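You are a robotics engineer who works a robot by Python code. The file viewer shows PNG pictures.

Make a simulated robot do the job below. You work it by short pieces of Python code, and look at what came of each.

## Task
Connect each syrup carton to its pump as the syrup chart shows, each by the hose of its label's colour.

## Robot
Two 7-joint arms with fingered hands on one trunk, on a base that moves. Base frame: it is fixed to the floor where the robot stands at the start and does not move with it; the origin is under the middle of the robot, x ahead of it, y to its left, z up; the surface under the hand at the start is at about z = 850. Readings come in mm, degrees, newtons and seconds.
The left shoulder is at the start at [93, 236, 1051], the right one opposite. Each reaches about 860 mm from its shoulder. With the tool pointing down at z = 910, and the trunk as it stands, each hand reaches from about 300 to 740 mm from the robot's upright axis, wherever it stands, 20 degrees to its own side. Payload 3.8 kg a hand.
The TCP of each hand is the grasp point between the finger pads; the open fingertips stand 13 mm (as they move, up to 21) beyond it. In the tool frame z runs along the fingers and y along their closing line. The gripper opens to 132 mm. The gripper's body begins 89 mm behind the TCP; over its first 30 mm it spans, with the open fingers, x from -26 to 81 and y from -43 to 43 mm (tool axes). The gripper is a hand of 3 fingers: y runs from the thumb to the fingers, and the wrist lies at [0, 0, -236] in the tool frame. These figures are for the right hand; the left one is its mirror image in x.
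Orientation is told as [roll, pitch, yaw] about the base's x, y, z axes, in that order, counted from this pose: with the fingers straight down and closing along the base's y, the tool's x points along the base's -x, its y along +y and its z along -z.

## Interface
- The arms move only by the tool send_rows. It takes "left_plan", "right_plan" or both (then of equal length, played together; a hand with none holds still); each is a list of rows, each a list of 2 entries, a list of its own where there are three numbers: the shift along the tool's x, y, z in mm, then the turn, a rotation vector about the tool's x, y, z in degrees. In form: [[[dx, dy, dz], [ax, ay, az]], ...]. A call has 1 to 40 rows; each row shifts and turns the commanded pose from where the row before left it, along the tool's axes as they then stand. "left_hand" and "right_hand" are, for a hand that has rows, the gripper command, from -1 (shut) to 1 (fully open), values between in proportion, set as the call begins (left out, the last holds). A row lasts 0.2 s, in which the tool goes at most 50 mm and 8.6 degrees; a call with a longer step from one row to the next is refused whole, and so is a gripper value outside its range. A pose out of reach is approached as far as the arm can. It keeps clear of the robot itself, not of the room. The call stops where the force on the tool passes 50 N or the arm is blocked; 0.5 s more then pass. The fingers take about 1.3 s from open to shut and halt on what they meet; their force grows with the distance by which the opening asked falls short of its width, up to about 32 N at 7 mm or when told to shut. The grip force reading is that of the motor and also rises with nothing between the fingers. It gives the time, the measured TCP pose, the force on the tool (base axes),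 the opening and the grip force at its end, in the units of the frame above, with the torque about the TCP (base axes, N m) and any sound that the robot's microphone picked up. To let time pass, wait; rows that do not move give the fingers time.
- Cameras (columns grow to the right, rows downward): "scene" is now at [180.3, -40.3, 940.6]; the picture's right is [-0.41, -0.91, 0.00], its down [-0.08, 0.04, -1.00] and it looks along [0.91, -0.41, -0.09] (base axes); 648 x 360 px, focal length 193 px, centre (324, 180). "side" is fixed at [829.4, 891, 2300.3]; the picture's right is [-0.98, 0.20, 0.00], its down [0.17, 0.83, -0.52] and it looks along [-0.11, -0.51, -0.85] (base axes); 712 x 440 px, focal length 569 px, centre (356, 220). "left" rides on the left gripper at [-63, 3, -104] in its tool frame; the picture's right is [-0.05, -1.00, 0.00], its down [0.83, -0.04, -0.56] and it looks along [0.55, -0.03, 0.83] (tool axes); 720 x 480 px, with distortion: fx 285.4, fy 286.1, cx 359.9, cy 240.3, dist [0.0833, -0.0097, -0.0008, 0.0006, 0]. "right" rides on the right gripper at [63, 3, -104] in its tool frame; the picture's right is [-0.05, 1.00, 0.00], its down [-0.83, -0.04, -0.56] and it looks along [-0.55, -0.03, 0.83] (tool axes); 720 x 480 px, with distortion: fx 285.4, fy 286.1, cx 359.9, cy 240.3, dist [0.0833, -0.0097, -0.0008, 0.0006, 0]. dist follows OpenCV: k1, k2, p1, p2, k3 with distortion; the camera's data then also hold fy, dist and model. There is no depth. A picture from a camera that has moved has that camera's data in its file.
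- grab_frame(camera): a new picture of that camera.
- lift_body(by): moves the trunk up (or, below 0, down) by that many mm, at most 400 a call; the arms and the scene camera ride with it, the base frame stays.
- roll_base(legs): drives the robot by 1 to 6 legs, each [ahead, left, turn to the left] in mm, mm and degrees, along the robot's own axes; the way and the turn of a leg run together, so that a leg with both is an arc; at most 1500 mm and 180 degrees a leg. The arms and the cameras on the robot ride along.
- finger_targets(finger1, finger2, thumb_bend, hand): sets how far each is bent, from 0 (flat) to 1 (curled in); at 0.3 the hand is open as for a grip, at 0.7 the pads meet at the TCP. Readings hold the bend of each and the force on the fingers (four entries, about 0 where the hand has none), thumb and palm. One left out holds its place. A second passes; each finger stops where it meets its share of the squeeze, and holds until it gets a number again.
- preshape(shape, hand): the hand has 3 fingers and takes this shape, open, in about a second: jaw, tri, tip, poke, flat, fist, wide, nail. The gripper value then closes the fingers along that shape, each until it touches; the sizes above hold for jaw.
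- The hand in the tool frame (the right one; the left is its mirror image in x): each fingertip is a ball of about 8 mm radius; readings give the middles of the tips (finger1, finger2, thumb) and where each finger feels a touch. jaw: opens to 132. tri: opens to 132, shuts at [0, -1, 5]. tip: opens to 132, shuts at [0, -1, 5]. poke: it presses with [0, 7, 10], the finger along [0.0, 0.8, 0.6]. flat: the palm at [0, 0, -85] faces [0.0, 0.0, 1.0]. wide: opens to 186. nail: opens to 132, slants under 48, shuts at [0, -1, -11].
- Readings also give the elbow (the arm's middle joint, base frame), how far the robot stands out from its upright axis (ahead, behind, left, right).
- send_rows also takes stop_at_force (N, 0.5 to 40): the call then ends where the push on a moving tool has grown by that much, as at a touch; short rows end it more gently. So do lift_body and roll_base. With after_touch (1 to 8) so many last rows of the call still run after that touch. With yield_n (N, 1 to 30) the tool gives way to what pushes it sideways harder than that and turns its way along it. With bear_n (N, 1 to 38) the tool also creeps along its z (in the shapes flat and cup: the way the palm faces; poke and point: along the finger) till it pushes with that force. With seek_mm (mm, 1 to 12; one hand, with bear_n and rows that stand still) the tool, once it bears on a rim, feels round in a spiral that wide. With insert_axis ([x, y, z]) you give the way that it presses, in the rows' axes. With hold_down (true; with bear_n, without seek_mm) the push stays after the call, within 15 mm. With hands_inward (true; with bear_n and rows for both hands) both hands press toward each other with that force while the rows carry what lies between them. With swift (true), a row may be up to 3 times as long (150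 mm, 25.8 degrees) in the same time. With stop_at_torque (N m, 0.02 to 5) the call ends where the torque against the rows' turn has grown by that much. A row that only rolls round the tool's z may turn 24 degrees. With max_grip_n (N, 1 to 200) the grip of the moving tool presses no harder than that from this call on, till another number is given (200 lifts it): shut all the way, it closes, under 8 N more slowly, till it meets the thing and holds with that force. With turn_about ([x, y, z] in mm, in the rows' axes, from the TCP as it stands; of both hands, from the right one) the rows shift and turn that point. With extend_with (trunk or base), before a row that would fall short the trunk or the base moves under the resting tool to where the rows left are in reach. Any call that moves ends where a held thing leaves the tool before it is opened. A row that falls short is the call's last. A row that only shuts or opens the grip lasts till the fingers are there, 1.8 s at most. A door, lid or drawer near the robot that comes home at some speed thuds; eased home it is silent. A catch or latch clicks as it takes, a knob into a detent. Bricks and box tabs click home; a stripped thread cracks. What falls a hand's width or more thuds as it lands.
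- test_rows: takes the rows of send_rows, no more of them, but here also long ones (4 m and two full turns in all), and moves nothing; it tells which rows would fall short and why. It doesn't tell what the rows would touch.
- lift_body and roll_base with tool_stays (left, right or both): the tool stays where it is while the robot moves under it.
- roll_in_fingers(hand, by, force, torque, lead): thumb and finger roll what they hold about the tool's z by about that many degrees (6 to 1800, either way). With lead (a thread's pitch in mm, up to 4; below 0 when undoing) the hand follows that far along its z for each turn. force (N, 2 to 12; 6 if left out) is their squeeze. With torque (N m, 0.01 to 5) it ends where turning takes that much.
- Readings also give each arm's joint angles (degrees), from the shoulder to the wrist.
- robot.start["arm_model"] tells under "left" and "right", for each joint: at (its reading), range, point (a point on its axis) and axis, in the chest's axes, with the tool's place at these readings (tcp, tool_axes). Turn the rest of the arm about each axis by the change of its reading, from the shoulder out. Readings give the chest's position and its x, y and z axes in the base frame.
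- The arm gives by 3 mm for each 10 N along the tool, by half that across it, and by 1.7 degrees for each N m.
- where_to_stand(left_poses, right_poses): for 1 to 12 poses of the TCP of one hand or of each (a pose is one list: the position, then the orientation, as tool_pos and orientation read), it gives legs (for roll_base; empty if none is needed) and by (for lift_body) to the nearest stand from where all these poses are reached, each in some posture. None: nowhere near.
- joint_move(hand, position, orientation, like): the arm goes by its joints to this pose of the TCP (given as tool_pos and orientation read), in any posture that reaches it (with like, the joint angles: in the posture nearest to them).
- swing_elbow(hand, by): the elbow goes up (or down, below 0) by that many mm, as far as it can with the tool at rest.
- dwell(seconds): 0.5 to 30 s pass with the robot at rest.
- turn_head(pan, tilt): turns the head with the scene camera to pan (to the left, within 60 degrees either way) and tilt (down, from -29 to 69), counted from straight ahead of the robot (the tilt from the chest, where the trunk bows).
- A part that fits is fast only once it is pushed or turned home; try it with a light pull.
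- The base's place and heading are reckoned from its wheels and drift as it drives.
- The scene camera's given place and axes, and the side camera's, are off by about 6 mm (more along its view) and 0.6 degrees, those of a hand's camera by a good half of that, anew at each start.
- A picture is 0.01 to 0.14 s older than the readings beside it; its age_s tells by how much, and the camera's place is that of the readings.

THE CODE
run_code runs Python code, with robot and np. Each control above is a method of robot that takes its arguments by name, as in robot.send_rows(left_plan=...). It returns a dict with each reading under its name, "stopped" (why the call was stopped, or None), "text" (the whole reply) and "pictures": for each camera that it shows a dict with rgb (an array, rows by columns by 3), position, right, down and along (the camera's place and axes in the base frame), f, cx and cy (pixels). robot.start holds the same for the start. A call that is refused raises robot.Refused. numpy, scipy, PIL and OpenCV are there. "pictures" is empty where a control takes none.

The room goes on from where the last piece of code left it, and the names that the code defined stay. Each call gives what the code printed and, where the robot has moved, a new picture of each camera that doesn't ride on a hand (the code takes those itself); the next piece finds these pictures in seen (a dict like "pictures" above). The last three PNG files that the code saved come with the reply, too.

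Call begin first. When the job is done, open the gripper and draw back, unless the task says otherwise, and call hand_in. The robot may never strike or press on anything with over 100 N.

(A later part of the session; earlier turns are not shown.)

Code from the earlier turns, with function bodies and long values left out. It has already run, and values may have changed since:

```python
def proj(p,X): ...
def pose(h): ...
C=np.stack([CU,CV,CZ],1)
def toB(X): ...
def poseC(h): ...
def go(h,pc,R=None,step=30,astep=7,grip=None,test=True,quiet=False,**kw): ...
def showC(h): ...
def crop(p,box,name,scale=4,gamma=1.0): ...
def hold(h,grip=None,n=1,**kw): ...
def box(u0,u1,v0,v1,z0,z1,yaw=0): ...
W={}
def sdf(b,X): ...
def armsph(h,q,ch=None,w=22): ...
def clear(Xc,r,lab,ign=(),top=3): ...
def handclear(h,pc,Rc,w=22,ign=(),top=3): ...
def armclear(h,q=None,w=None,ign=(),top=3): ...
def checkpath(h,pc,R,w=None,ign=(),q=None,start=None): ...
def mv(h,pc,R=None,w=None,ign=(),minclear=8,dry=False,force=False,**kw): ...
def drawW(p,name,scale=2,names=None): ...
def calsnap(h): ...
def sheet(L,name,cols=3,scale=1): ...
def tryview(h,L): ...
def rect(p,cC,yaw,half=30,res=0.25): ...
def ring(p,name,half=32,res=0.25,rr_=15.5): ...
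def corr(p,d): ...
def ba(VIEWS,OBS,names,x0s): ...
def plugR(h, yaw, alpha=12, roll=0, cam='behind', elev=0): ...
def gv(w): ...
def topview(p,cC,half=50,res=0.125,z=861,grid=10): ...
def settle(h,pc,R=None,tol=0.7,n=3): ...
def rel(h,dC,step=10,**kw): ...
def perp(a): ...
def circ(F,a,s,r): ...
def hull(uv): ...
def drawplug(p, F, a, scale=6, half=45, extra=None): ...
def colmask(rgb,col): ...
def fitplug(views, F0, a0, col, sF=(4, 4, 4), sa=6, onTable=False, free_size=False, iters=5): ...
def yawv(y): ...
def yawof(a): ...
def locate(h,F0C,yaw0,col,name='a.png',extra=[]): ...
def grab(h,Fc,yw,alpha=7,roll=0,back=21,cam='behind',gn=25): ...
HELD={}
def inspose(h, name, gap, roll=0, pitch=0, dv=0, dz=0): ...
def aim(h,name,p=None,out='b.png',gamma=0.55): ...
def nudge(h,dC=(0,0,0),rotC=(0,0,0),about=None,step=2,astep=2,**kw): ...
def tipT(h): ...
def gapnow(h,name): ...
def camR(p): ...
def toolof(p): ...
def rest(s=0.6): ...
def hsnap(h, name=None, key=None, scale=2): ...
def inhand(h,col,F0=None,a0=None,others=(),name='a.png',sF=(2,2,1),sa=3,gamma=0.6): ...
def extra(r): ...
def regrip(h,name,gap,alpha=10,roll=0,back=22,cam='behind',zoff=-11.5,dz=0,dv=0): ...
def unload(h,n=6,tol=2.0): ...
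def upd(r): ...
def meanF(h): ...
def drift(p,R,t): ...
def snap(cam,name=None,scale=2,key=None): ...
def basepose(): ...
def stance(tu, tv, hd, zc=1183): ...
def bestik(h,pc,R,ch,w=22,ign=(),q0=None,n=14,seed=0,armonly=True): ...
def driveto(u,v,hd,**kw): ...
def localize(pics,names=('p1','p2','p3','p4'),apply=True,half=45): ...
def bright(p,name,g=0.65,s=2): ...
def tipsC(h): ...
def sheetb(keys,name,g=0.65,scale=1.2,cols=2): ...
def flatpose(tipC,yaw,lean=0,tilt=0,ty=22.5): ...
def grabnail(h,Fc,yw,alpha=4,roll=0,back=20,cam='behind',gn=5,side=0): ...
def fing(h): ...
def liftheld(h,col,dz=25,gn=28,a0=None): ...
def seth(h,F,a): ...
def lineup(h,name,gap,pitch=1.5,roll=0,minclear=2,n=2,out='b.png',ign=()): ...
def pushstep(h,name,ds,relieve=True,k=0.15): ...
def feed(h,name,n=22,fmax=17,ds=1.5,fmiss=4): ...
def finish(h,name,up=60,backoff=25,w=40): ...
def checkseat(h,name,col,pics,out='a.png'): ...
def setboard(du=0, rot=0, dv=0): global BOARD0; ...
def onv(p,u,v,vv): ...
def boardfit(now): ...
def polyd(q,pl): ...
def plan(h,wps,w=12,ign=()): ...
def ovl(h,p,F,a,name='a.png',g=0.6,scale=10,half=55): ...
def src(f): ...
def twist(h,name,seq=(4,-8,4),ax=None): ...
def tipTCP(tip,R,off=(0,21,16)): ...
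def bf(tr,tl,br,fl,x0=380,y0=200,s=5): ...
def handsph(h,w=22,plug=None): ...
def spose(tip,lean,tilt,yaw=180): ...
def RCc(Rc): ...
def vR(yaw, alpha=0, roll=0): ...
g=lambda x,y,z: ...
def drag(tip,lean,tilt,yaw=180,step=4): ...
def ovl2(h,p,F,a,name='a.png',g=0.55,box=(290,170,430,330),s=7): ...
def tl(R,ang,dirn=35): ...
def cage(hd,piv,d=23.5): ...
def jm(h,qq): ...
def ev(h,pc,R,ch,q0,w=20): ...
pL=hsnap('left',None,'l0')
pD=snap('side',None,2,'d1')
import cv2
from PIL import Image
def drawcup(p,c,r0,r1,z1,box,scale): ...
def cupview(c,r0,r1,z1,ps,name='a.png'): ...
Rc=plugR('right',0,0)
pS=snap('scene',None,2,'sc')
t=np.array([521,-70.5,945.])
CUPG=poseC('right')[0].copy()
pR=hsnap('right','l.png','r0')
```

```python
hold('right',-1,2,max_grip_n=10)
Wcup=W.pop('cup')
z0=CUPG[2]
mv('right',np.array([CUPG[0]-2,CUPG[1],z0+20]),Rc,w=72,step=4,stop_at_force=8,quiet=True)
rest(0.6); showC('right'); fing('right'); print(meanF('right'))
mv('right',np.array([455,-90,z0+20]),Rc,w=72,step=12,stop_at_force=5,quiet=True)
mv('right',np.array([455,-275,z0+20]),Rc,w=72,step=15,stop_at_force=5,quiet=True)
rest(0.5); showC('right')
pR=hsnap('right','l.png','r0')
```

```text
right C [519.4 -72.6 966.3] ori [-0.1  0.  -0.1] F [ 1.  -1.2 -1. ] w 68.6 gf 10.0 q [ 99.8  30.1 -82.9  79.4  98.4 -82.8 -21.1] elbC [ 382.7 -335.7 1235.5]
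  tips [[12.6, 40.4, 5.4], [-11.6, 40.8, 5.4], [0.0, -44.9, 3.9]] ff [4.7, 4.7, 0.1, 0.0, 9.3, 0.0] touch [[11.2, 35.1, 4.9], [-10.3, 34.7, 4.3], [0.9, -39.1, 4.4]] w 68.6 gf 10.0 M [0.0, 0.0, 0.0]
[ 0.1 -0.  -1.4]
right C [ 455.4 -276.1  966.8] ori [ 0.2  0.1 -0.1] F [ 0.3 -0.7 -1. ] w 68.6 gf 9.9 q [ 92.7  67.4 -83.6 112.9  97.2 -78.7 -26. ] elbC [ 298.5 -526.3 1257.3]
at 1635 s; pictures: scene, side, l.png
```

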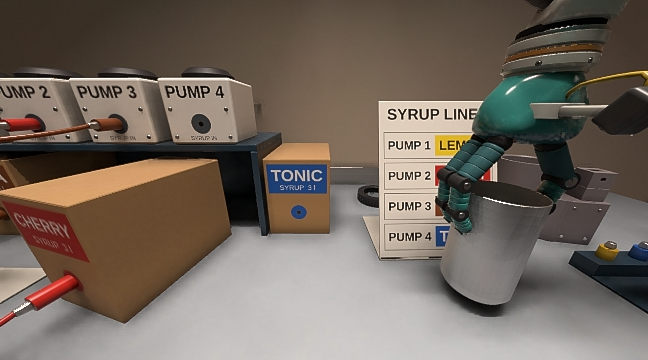

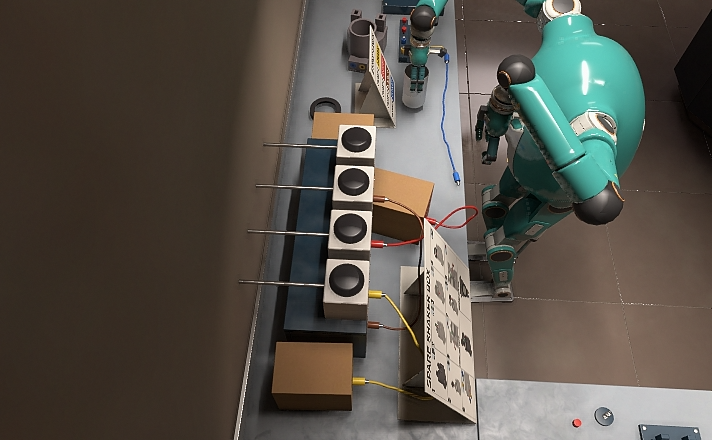

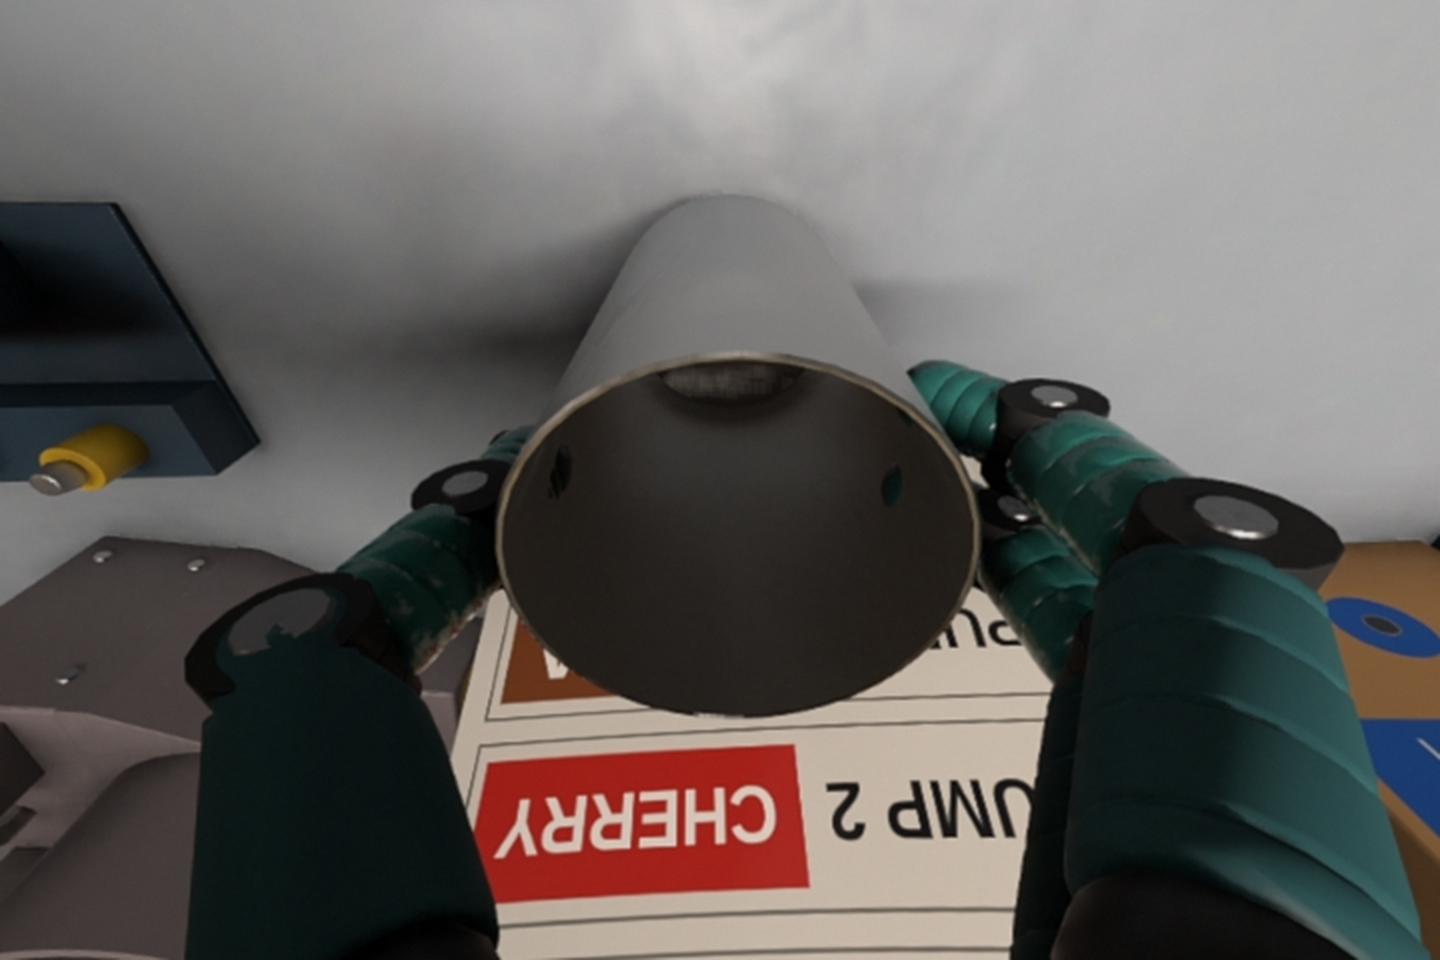

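```python
go('right',np.array([463,-280,z0+8]),Rc,test=False,step=4,stop_at_force=4,quiet=True)
rest(0.5)
pc=poseC('right')[0]
go('right',np.array([pc[0],pc[1],z0-3]),Rc,test=False,step=1.2,stop_at_force=2.5)
rest(0.6); showC('right'); print(meanF('right'))
CUPT=poseC('right')[0].copy()
hold('right',gv(100),6)
fing('right')
nudge('right',(0,0,75),step=8,quiet=True,stop_at_force=4)
rest(0.5); showC('right')
W['cup']=box(CUPT[0]-38,CUPT[0]+38,CUPT[1]-2-38,CUPT[1]-2+38,850,980)
pR=hsnap('right','l.png','r0'); pS=snap('scene',None,2,'sc')
print(ring(pR,'tonic')['X'] if ring(pR,'tonic') else None, ring(pS,'tonic')['X'])
```

```text
STOPPED: stopped in row 12 (right hand): the force on the tool changed by as much as was asked; the commanded pose now lies on the row's line, as far along as the tool got
right C [ 463.1 -279.   950.8] ori [ 0.2 -0.2  0.1] F [ 0.2  0.7 -2.6] w 68.4 gf 9.8 q [ 90.9  66.2 -84.2 111.   95.2 -77.6 -27.1] elbC [ 308.  -523.7 1245.9]
right C [ 464.5 -279.3  955.4] ori [ 0.2 -0.2  0.1] F [ 0.   0.3 -2.5] w 68.4 gf 10.1 q [ 91.1  66.5 -83.9 111.   95.5 -78.  -27.2] elbC [ 303.3 -527.9 1251.2]
[ 0.3 -0.3 -1.3]
  tips [[12.7, 59.0, 5.1], [-12.7, 58.3, 6.1], [-0.8, -58.3, 3.6]] ff [0.0, 0.0, 0.1, 0.0, 0.1, 0.0] touch [[11.2, 33.8, 5.3], [-10.7, 34.8, 5.1], [1.1, -37.8, 4.3]] w 98.8 gf 0.0 M [0.0, -0.01, 0.0]
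right C [ 462.6 -280.  1027.4] ori [ 0.2 -0.2  0.1] F [-0.1  0.4  0.5] w 98.8 gf 0.0 q [ 96.9  69.1 -79.  110.3 102.9 -85.7 -28.8] elbC [ 293.8 -527.1 1276.8]
[585.7 -16.8 895.8] [585.7 -26.1 899.6]
at 1648 s; pictures: scene, side, l.png
```

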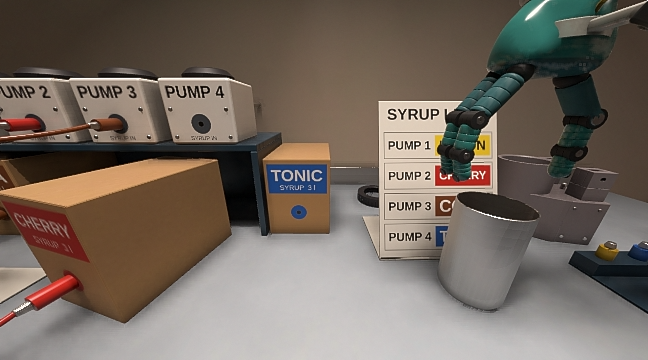

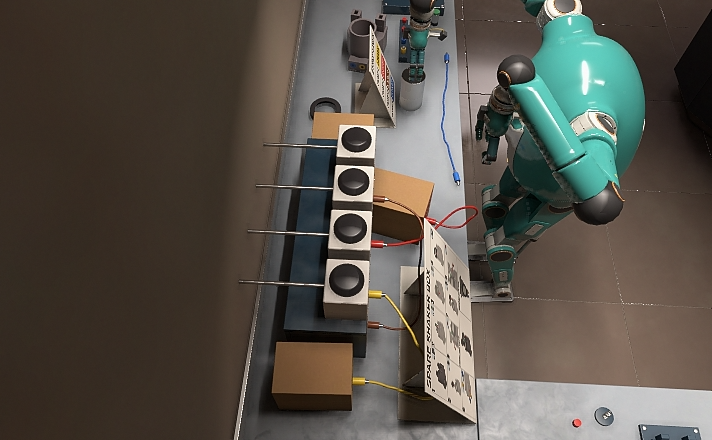

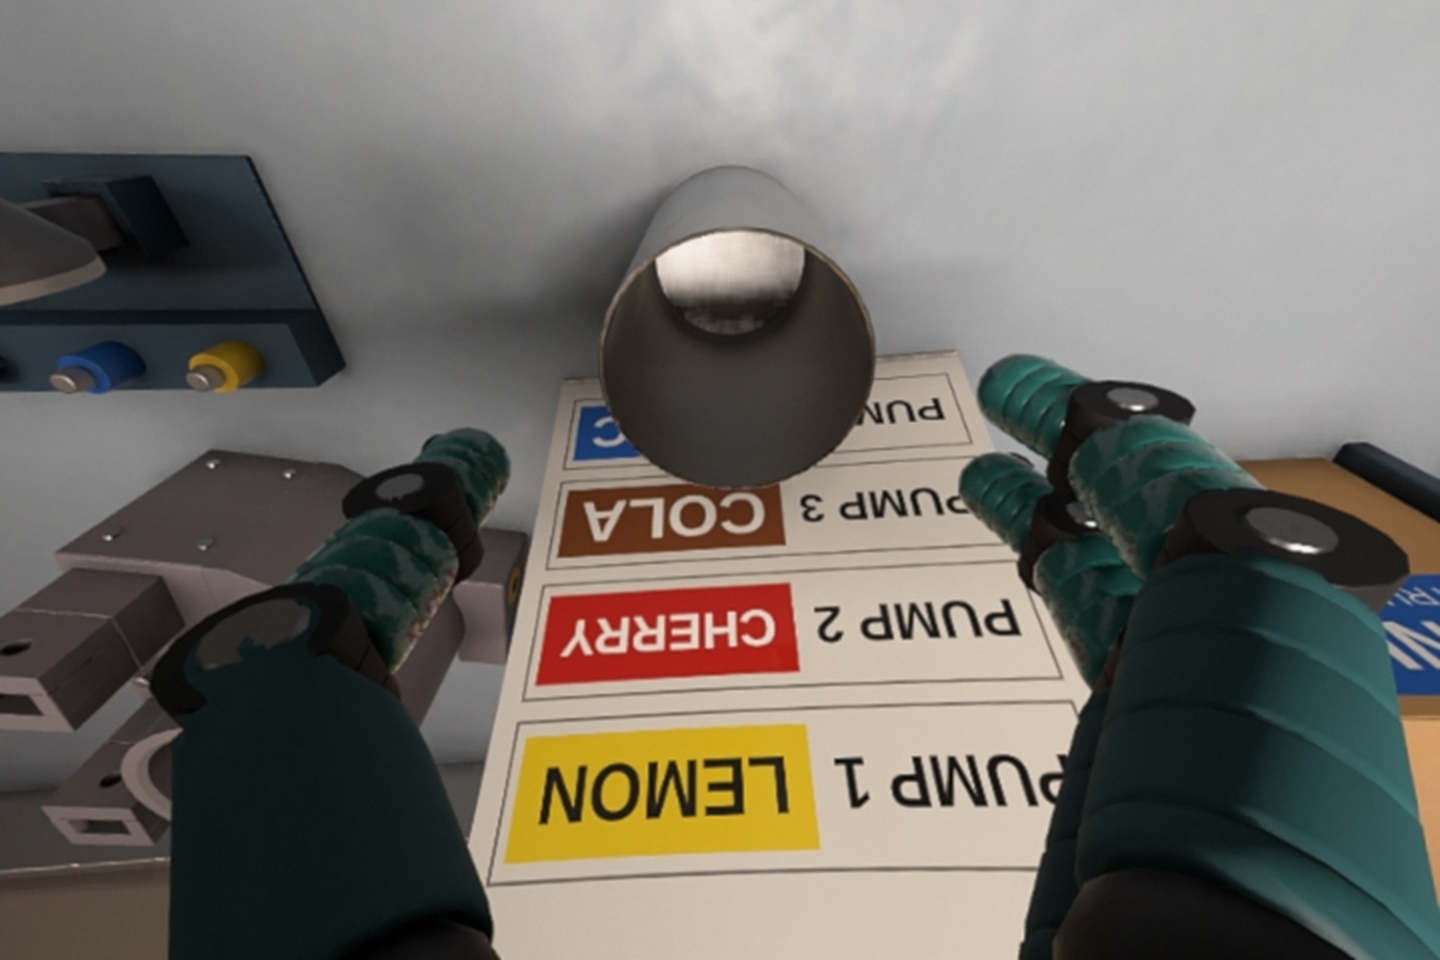

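```python
p=pR
print([np.round(g(x,y,z)) for x,y,z in [(250,155,860),(345,370,850),(0,152,860),(105,265,950)]])
upd(robot.preshape(shape='nail',hand='right'))
hold('right',gv(28),4)
mv('right',np.array([380,-380,1060.]),plugR('right',-45,4),w=28,step=25,stop_at_force=8,quiet=True)
mv('right',np.array([333,-470,960.]),plugR('right',-90,4),w=28,step=25,stop_at_force=8)
rest(0.5)
pR=hsnap('right','l.png','r0')
```

```text
[array([ 417., -465.,  860.]), array([ 510., -475.,  850.]), array([ 416., -554.,  860.]), array([ 437., -456.,  950.])]
  check [(-8.0, 'stuffR', 'finger', np.float64(0.91)), (82.1, 'cup', 'finger', np.float64(0.36)), (112.1, 'counter', 'finger', np.float64(1.0))] 0.0 
Traceback (most recent call last):
  File "code213", line 6, in <module>
    mv('right',np.array([333,-470,960.]),plugR('right',-90,4),w=28,step=25,stop_at_force=8)
    ~~^^^^^^^^^^^^^^^^^^^^^^^^^^^^^^^^^^^^^^^^^^^^^^^^^^^^^^^^^^^^^^^^^^^^^^^^^^^^^^^^^^^^^
  File "code17", line 82, in mv
    if (not ok or c[0][0]<minclear) and not force: raise RuntimeError('move refused by my check')
                                                   ^^^^^^^^^^^^^^^^^^^^^^^^^^^^^^^^^^^^^^^^^^^^^^
RuntimeError: move refused by my check
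at 1658 s; pictures: scene, side
```

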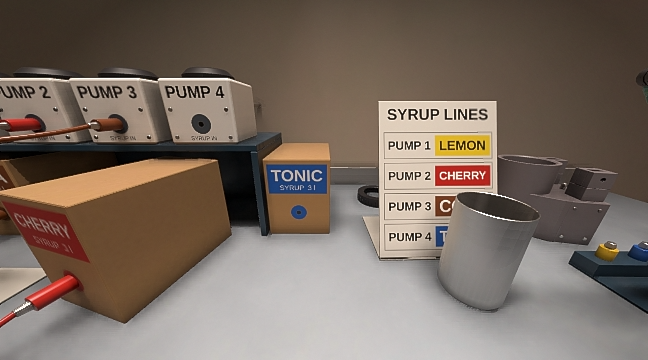

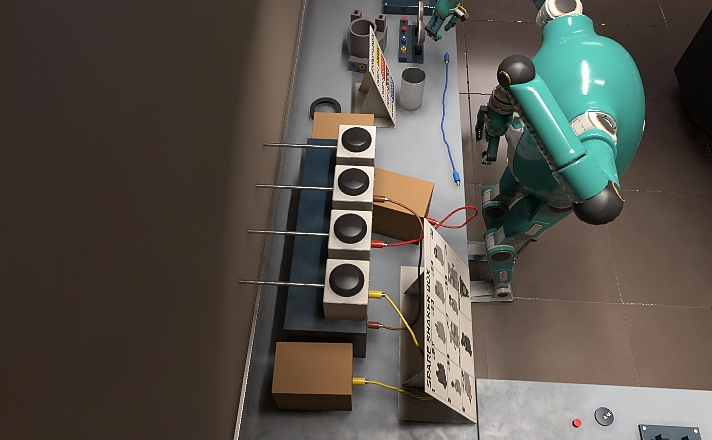

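```python
mv('right',np.array([325,-420,1030.]),plugR('right',-90,4),w=28,step=25,stop_at_force=8)
rest(0.5)
pR=hsnap('right','l.png','r0'); p=pR
d=snap('side',None,2,'d1'); crop(d,(360,0,490,120),'b.png',scale=7)
```

```text
check [(48.4, 'stuffR', 'finger', np.float64(1.0)), (92.9, 'cup', 'finger', np.float64(0.27)), (156.6, 'stuffR2', 'finger', np.float64(0.09))] 0.2 
right C [ 325.  -420.4 1029.3] ori [  0.4  -4.  -90.1] F [ 0.3 -0.  -0.1] w 28.2 gf 0.0 q [ 93.9 104.9 -80.4 137.3 103.4 -84.8  51.8] elbC [ 119.7 -614.9 1298.9]
at 1662 s; pictures: scene, side, l.png, b.png
```

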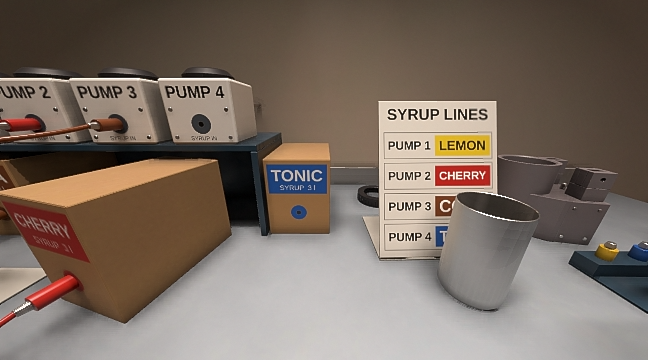

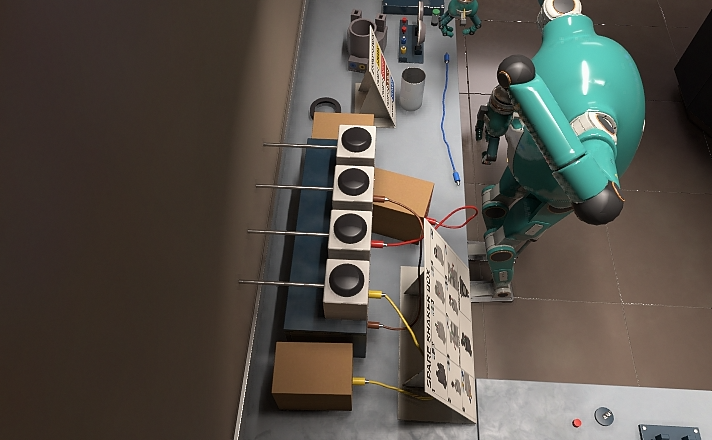

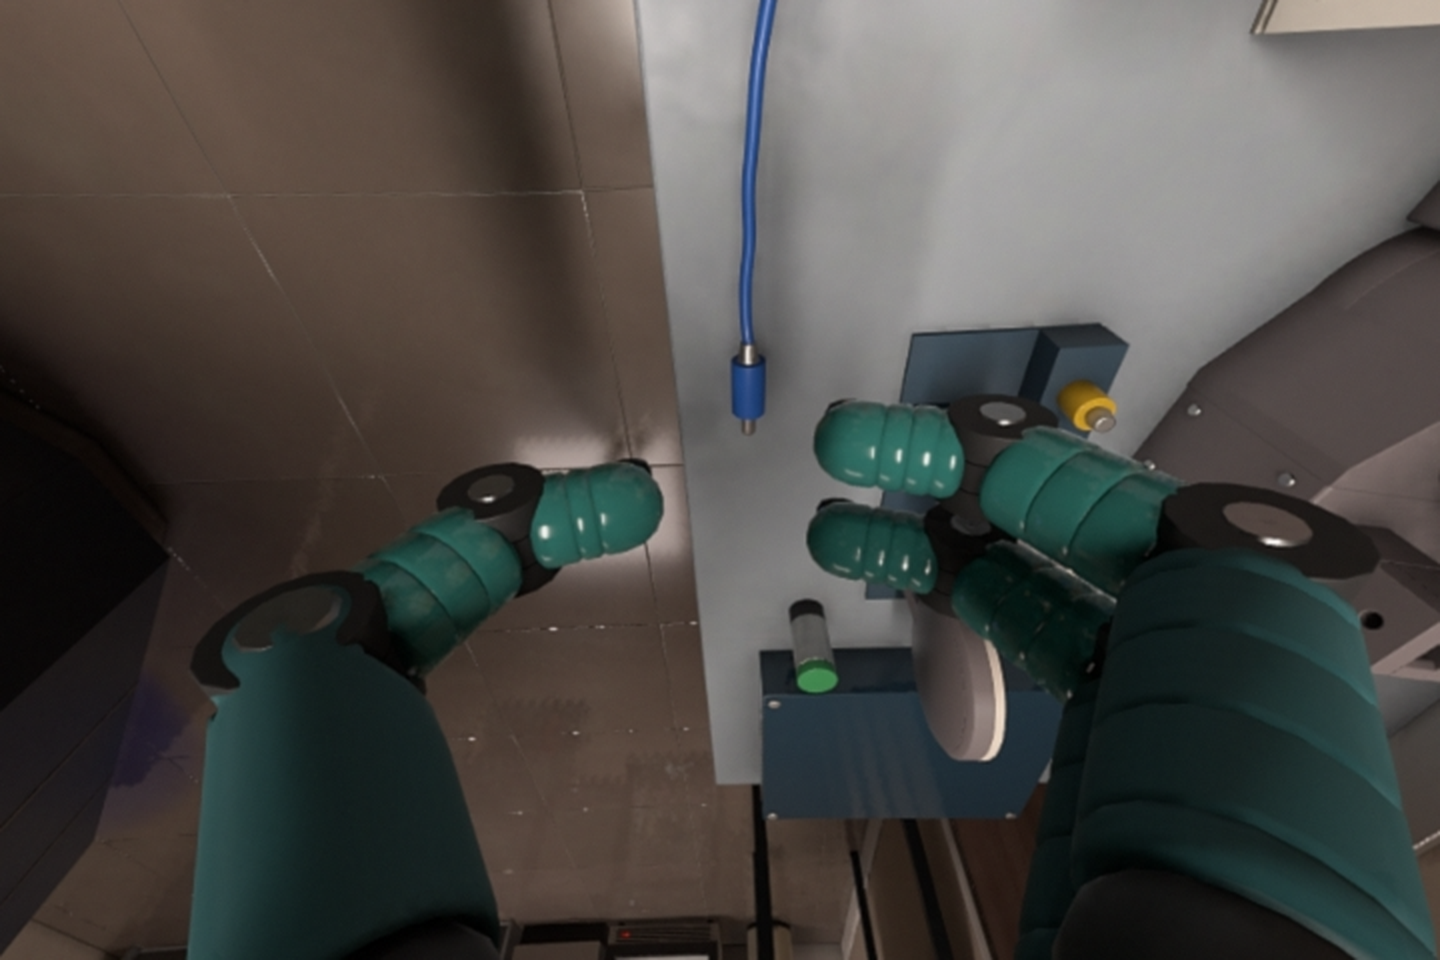

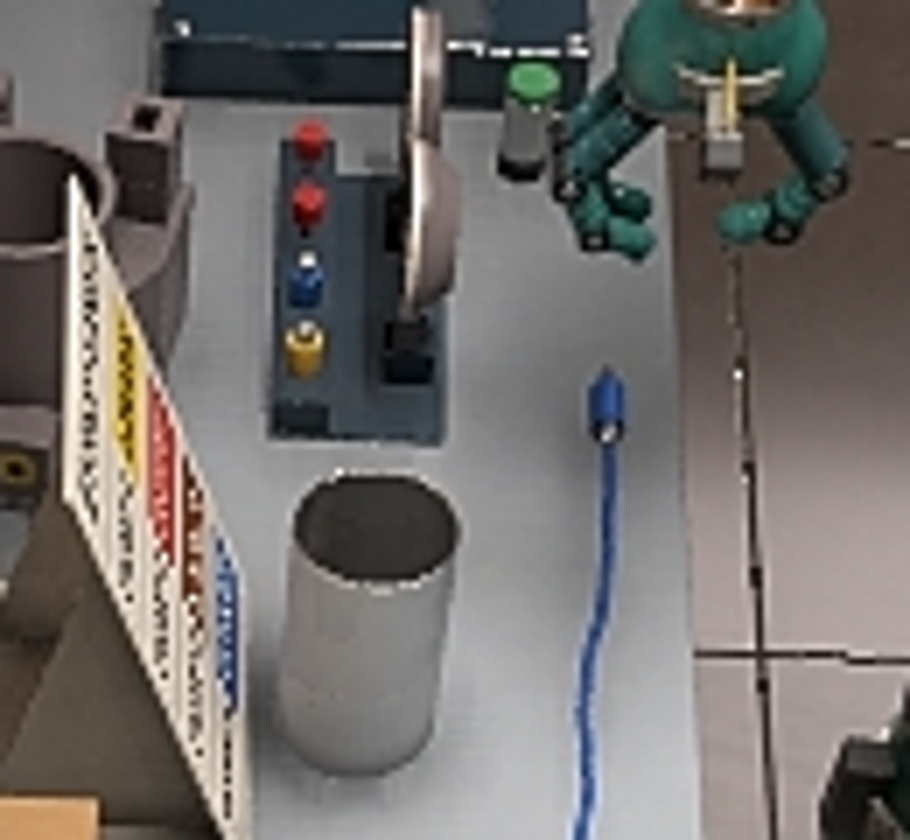

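```python
print([np.round(g(x,y,z)) for x,y,z in [(748,420,858.7),(748,355,858.7),(912,335,856),(865,598,856),(805,610,850)]])
W['stuffR']=box(415,520,-800,-462,850,1010)
W['tube']=box(365,395,-730,-690,850,930)
hold('left',gv(28),2)
mv('left',np.array([330,100,1100.]),vR(60,4),w=28,step=30,stop_at_force=8,quiet=True)
mv('left',np.array([320,5,960.]),vR(100,4),w=28,step=25,stop_at_force=8)
rest(0.5)
pL=hsnap('left','l.png','l0')
```

```text
[array([ 334., -516.,  859.]), array([ 334., -478.,  859.]), array([ 416., -473.,  856.]), array([ 414., -671.,  856.]), array([ 373., -690.,  850.])]
  check [(99.8, 'cherry', 'finger', np.float64(0.45)), (112.1, 'counter', 'finger', np.float64(1.0)), (176.7, 'pump4', 'finger', np.float64(0.09))] 0.0 
left C [316.5   4.4 958. ] ori [ -0.1   4.1 -80.4] F [-0.5 -0.6 -0.5] w 25.9 gf 0.1 q [ 117.    46.2 -103.1  131.4  100.6  -63.2  110.8] elbC [ 346.   243.1 1341.9]
at 1682 s; pictures: scene, side, l.png
```

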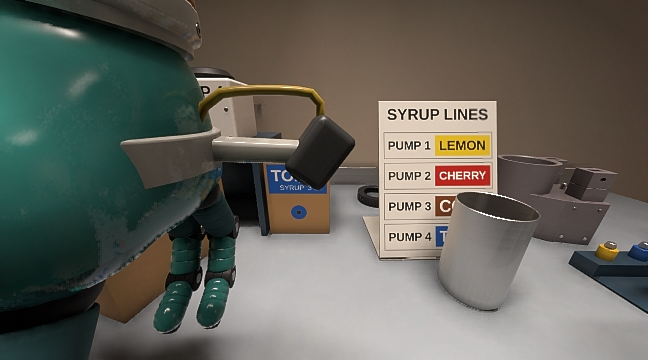

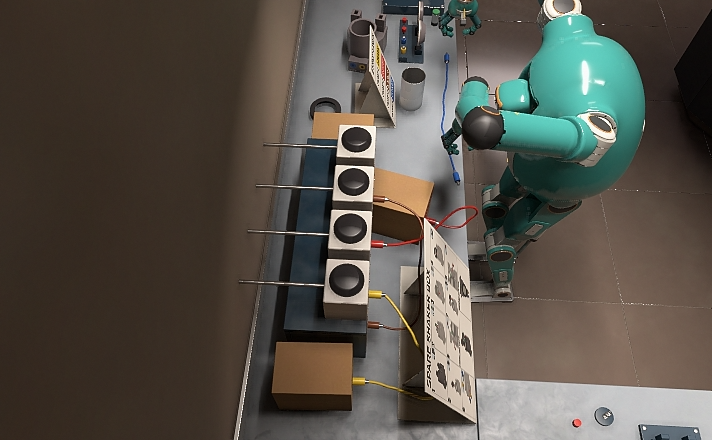

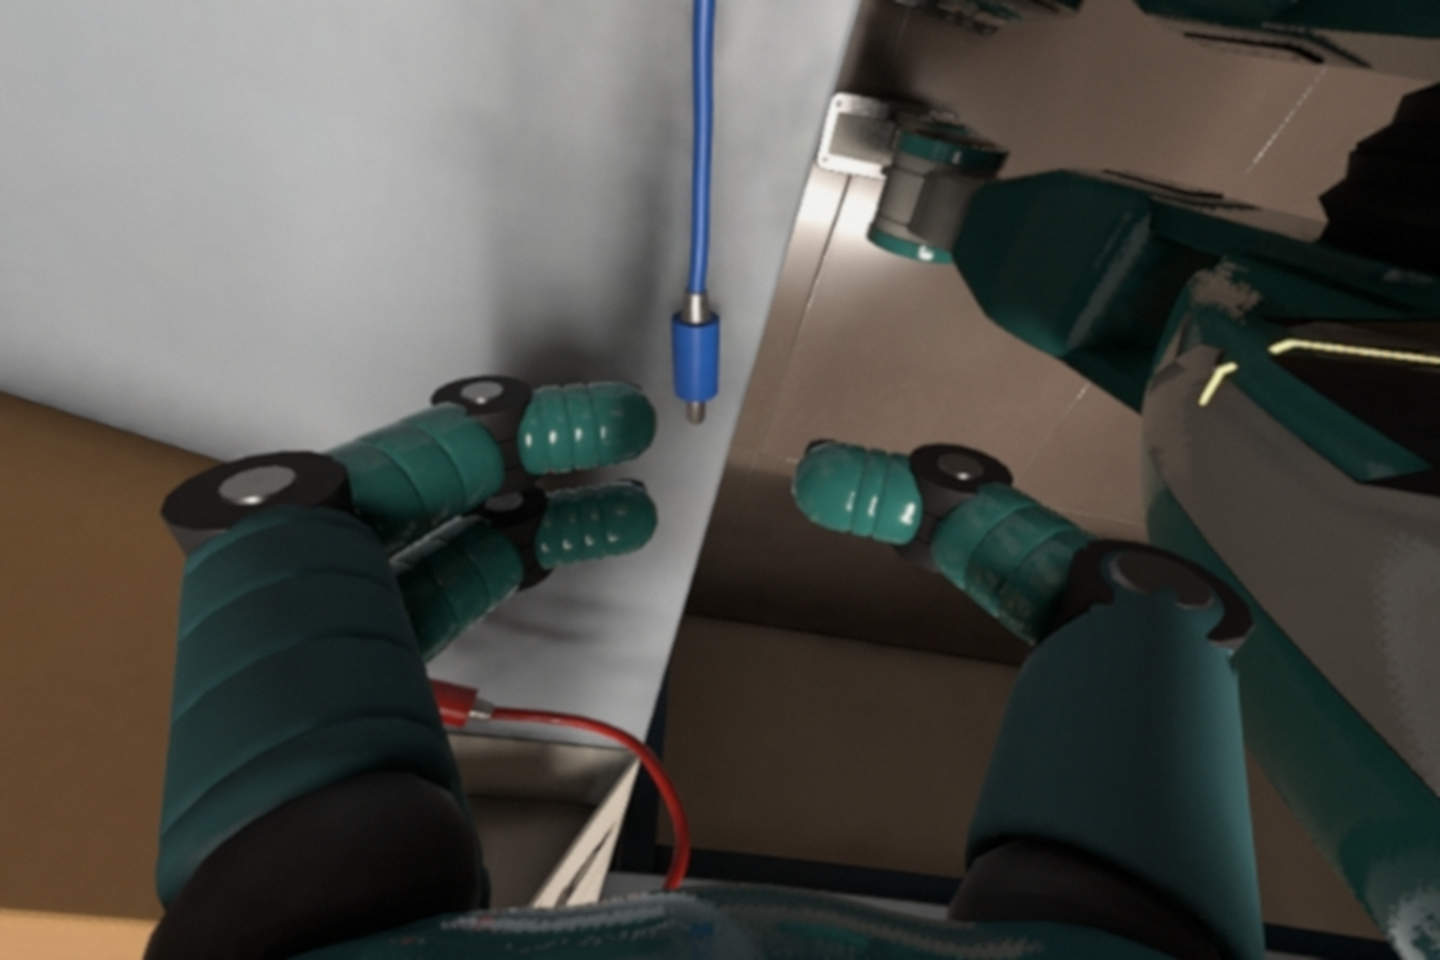

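```python
p=pL; a=g(696,400,858.7); b=g(696,315,858.7); print(a,b,yawof(a-b) if True else '')
print([np.round(g(x,y,850)) for x,y in [(858,0),(745,400),(690,590)]])
hd=float(np.degrees(np.arctan2(*(a-b)[[1,0]])))
t=a-22*yawv(hd); t[2]=900
mv('left',t,vR(hd,4),w=28,step=15,stop_at_force=6)
rest(0.5)
Fc,yw=locate('left',a,hd,'blue')
```

```text
[318.6  51.9 858.7] [325.4  17.5 858.7] 101.1817542101966
[array([298., -74., 850.]), array([298.,  52., 850.]), array([298., 174., 850.])]
  check [(52.1, 'counter', 'finger', np.float64(1.0)), (95.1, 'cherry', 'finger', np.float64(1.0)), (164.9, 'board', 'fore', np.float64(1.0))] 0.0 
left C [323.8  29.5 898.7] ori [  0.4   4.  -78.3] F [ 0.6 -0.  -0.5] w 25.9 gf 0.2 q [ 110.6   46.  -110.   131.6   88.8  -59.1  114.7] elbC [ 355.6  256.3 1303.6]
fit n [48] rms 0.26 sd [0.1 0.2 0.1 0.4 0.2] L,r 29.99 8.66
plug front [319.3  46.6 858.7] yaw 101.8
at 1687 s; pictures: scene, side, a.png
```

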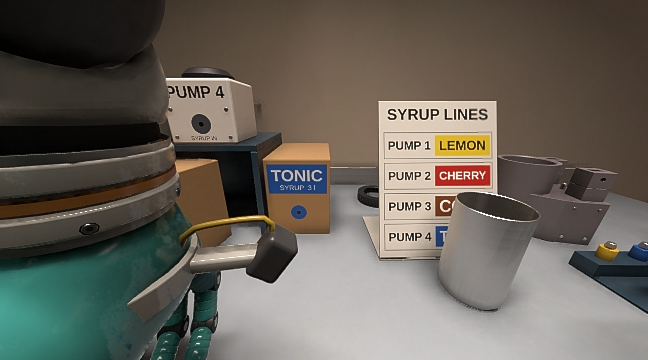

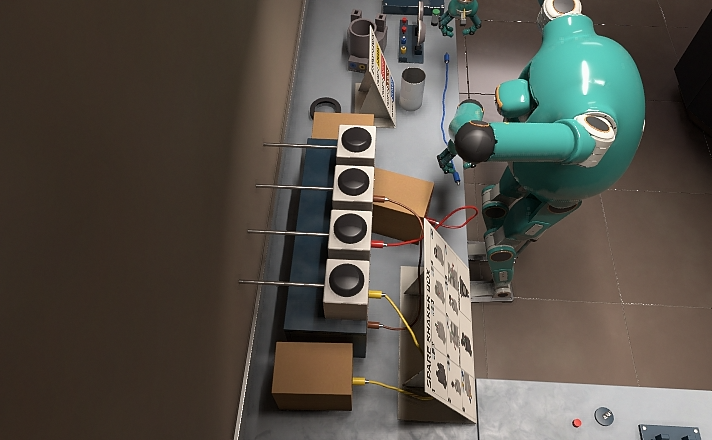

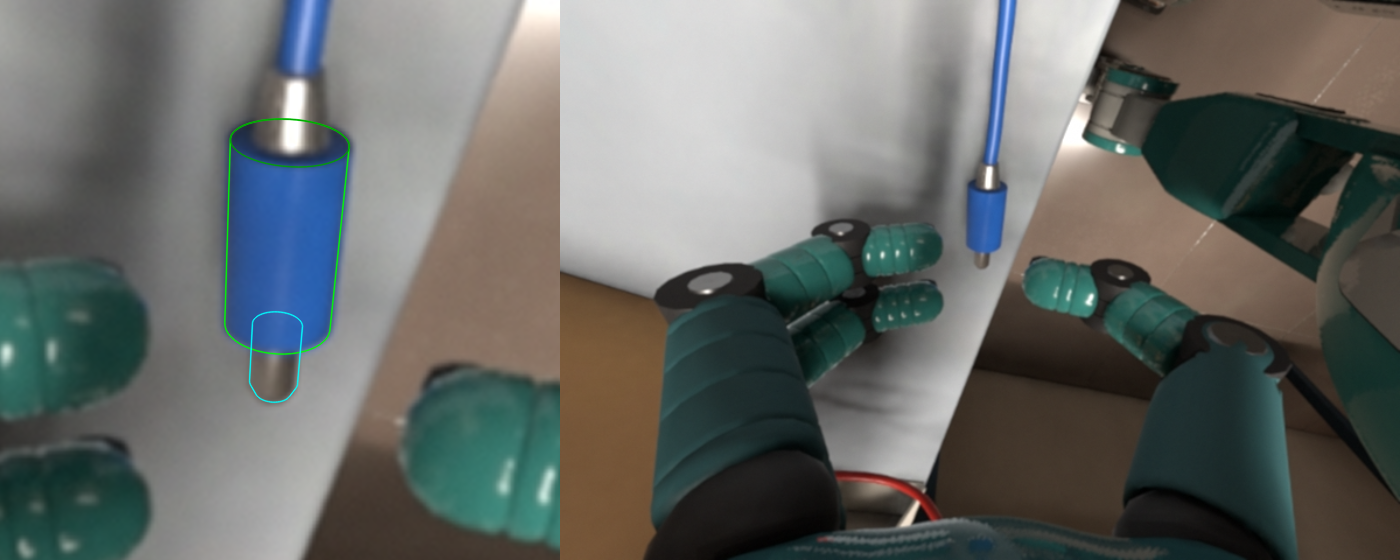

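```python
R=vR(yw,4); yC=C@R[:,1]
Fg=Fc-2.4*yC; Fg[2]=858.7
grabnail('left',Fg,yw,4,back=19.5)
liftheld('left','blue',gn=20)
inhand('left','blue',F0=np.array([19.5,1.0,-11.0]),a0=np.array([0.997,-0.02,0.07]),name='a.png',sa=1.0,sF=(1.5,2,0.5),gamma=0.8)
p=hsnap('left',None,'l0')
ovl2('left',p,*HELD['left'],'b.png',box=(290,150,440,310))
```

```text
left C [319.9  27.1 859.8] ori [ -0.1   3.8 -78.3] F [ 0.9 -0.2 -0.5] w 25.9 gf 0.0 q [ 105.5   42.5 -112.3  129.5   82.   -57.5  118. ] elbC [ 368.9  250.3 1272.2]
left C [321.4  29.4 848.2] ori [ -0.    3.8 -78.3] F [-0.2  1.1  3.1] w 27.4 gf 0.0 q [ 104.    42.1 -113.1  128.8   80.   -57.1  118.4] elbC [ 370.2  245.1 1267.6]
  tips [[-12.5, 21.3, -11.3], [12.1, 21.3, -10.8], [0.3, -22.8, -11.3]] ff [3.0, 0.1, 0.1, 0.0, 0.1, 0.0] touch [[-15.8, 15.8, -3.4], None, None] w 27.4 gf 0.0 M [-0.04, -0.06, 0.01]
left C [320.4  29.7 847.7] ori [ -0.    3.8 -78.3] F [0.5 0.7 3.2] w 14.7 gf 4.9 q [ 103.9   42.1 -113.1  128.7   79.9  -57.1  118.4] elbC [ 369.9  249.7 1262.4]
  tips [[-12.0, 14.0, -11.9], [12.0, 14.7, -11.1], [0.6, -16.8, -12.7]] ff [4.5, 2.2, 0.0, 0.1, 4.5, 0.0] touch [[-13.2, 10.2, -7.0], [11.5, 7.3, -11.2], [-1.4, -9.7, -10.7]] w 14.7 gf 4.9 M [-0.02, -0.03, 0.0]
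left C [320.9  28.5 873. ] ori [ -0.    3.9 -78.4] F [ 0.1 -0.6 -0.4] w 14.0 gf 4.7 q [ 106.7   44.  -111.   130.5   84.   -58.5  117. ] elbC [ 365.5  250.2 1284.3]
  tips [[-11.9, 14.0, -10.6], [12.0, 14.7, -11.1], [0.6, -16.8, -12.7]] ff [1.7, 2.2, 0.0, 0.1, 3.9, 0.1] touch [[-12.8, 8.0, -11.0], [12.1, 7.8, -11.4], [0.2, -10.4, -10.6]] w 14.0 gf 4.7 M [-0.01, -0.0, -0.03]
  tips [[-12.9, 13.0, -12.4], [12.1, 13.5, -10.0], [-0.7, -15.6, -12.6]] ff [8.4, 9.4, 0.0, 0.0, 17.8, 0.0] touch [[-11.8, 8.2, -12.1], [12.4, 8.0, -11.2], [-0.4, -10.3, -12.3]] w 12.4 gf 20.1 M [-0.01, 0.02, -0.01]
fit n [30] rms 0.8 sd [1.4 0.3 1.4 0.8 2. ] L,r 30.0 8.38
in hand F [16.697  0.33  -9.417] a [ 0.849 -0.03   0.528]
fit n [30] rms 0.82 sd [1.3 0.2 1.3 0.7 1.8] L,r 29.99 8.38
in hand F [17.387  0.242 -8.862] a [ 0.858 -0.033  0.513]
at 1701 s; pictures: scene, side, a.png, b.png
```

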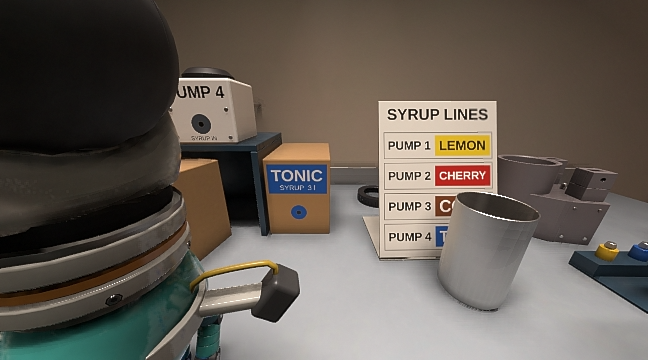

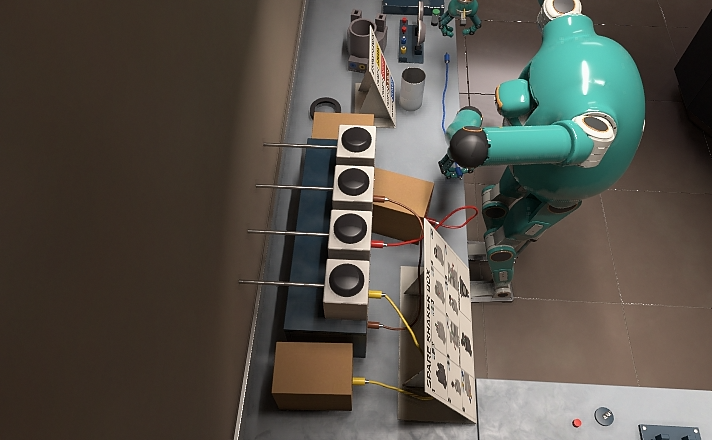

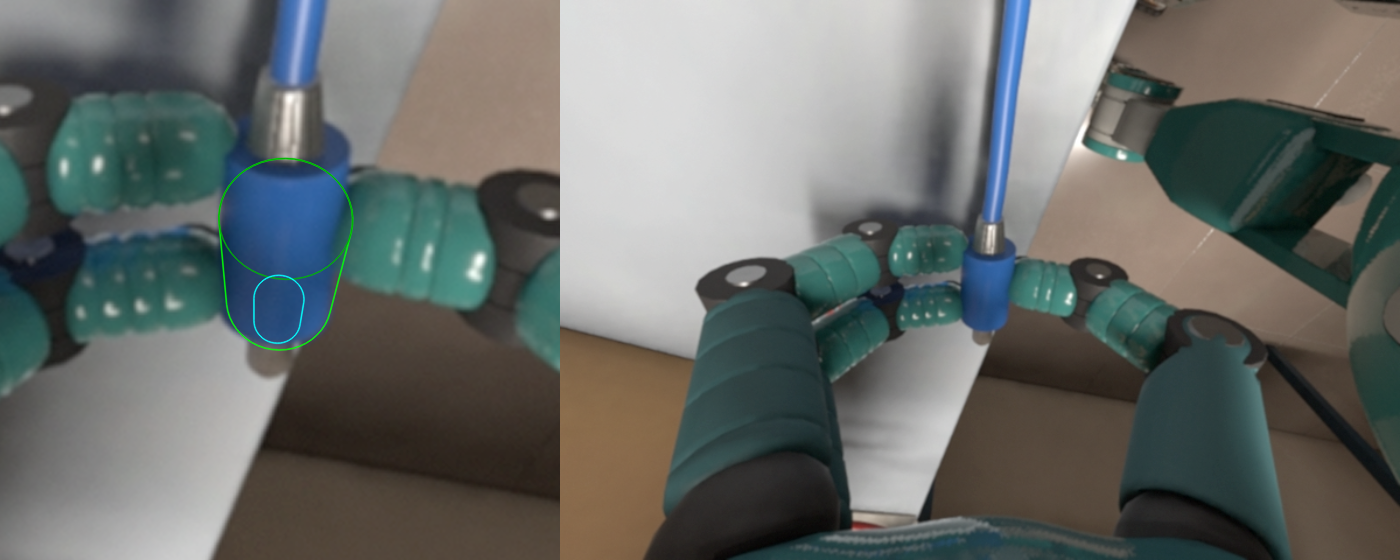

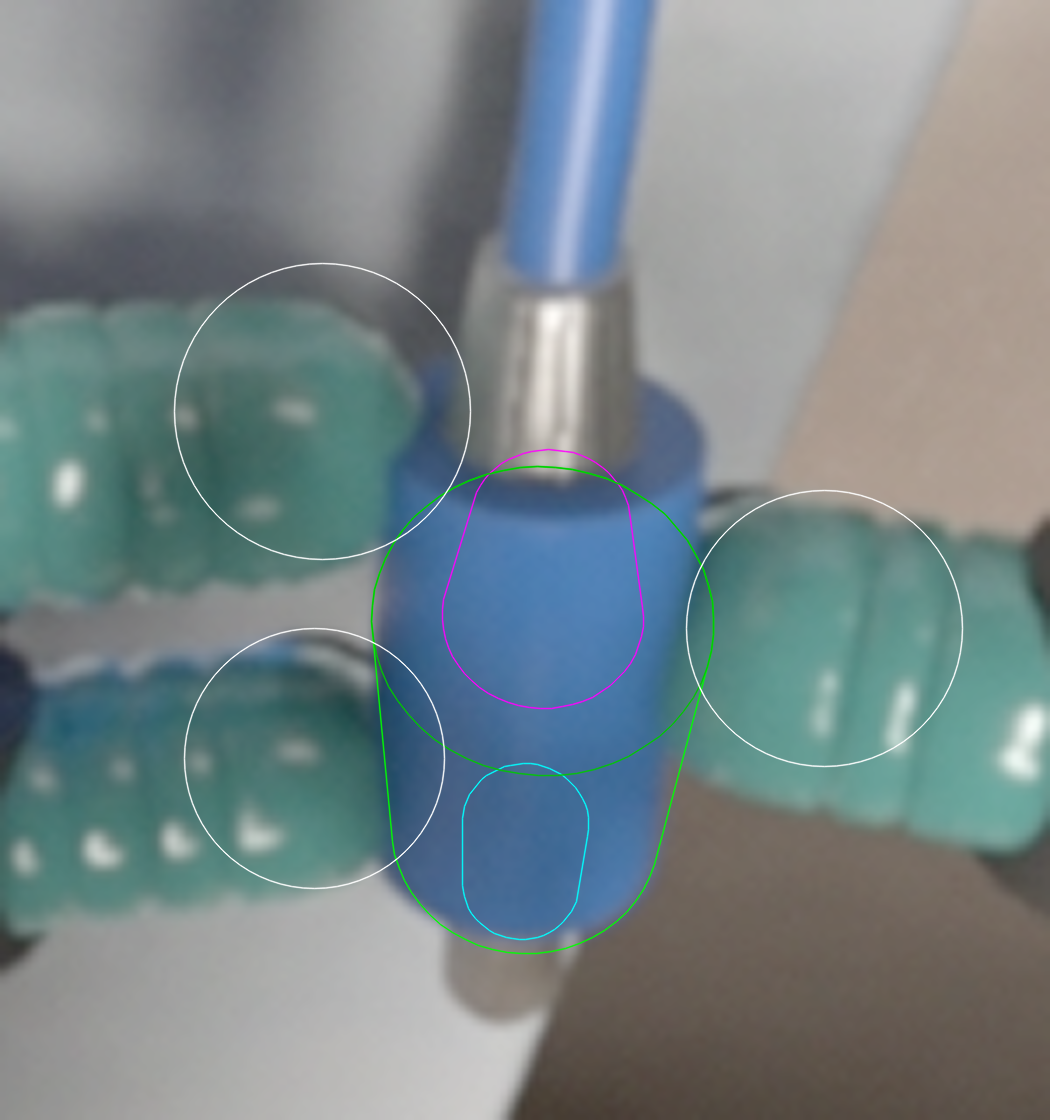

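```python
mv('left',np.array([333,98,868.]),vR(97,4),w=13,step=10,stop_at_force=5)
def regrip_ctr(h,shift):
    pc,_=poseC(h); Rb=pose(h)[1]
    hold(h,-1,2,max_grip_n=6)
    go(h,np.array([pc[0],pc[1],849.0]),Rb,test=False,step=3,stop_at_force=4,quiet=True)
    rest(0.5); showC(h)
    hold(h,gv(23),5)
    dx=C@Rb[:,0]*(1 if h=='left' else -1); dx[2]=0
    nudge(h,-shift*dx+np.array([0,0,1.5]),quiet=True)
    hold(h,None,6,bear_n=3); showC(h)
    hold(h,-1,8,max_grip_n=5,bear_n=3); showC(h); fing(h)
regrip_ctr('left',2.6)
liftheld('left','blue',gn=20)
p=hsnap('left',None,'l0')
ovl2('left',p,np.array([19.6,0.9,-10.8]),np.array([0.996,-0.025,0.08]),'b.png',box=(290,150,440,310))
```

```text
check [(20.1, 'counter', 'finger', np.float64(1.0)), (33.7, 'cherry', 'finger', np.float64(1.0)), (122.0, 'board', 'fore', np.float64(1.0))] 0.0 
left C [334.4  98.3 867.5] ori [  0.4   3.9 -82.9] F [-0.4  0.1 -1. ] w 12.4 gf 19.8 q [ 106.4   56.5 -117.2  133.9   79.6  -56.7  103.9] elbC [ 335.8  318.6 1288.9]
left C [333.1  98.8 851.1] ori [  0.4   4.  -82.9] F [0.4 0.4 0.3] w 12.2 gf 6.4 q [ 103.7   55.2 -117.9  132.6   76.4  -56.   105.2] elbC [ 338.6  316.5 1274.3]
left C [331.1  97.7 847. ] ori [  0.5   4.  -82.7] F [0.4 0.9 6.3] w 23.5 gf 0.0 q [ 103.1   54.6 -117.7  132.6   75.6  -56.   106.1] elbC [ 341.2  313.1 1271.6]
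left C [331.1  97.5 846.8] ori [  0.4   4.  -82.9] F [1.  0.5 3.4] w 15.6 gf 4.8 q [ 103.    54.5 -117.7  132.6   75.6  -56.1  106.2] elbC [ 341.2  313.1 1271.6]
  tips [[-12.5, 14.8, -11.3], [11.7, 15.8, -10.9], [-0.2, -16.2, -12.2]] ff [3.6, 2.2, 0.0, 0.0, 4.6, 0.0] touch [[-12.5, 9.8, -7.8], [12.4, 7.4, -11.6], [-0.8, -10.0, -11.0]] w 15.6 gf 4.8 M [-0.03, -0.01, 0.0]
left C [332.   97.3 868.1] ori [ -0.1   4.1 -83. ] F [0.2 0.5 0.4] w 15.1 gf 5.2 q [ 105.9   56.6 -116.2  133.7   80.6  -57.3  103.4] elbC [ 334.2  321.2 1287.2]
  tips [[-11.8, 14.3, -10.8], [11.7, 15.8, -10.9], [-0.2, -16.2, -12.2]] ff [1.4, 2.2, 0.0, 0.0, 3.6, 0.0] touch [[-11.4, 8.0, -13.0], [11.9, 8.2, -12.8], [-0.4, -10.1, -11.9]] w 15.1 gf 5.2 M [-0.01, -0.01, -0.02]
  tips [[-12.2, 13.7, -11.5], [12.3, 14.7, -11.2], [-0.1, -15.0, -11.9]] ff [8.4, 8.3, 0.0, 0.0, 16.6, 0.1] touch [[-10.9, 7.9, -12.1], [12.4, 8.2, -12.0], [0.4, -8.9, -11.8]] w 13.0 gf 20.0 M [0.02, 0.01, -0.02]
fit n [29] rms 0.23 sd [0.5 0.1 0.5 0.4 2.2] L,r 30.0 8.41
in hand F [ 19.028   1.785 -11.676] a [ 0.996 -0.008  0.09 ]
at 1719 s; pictures: scene, side, a.png, b.png
```

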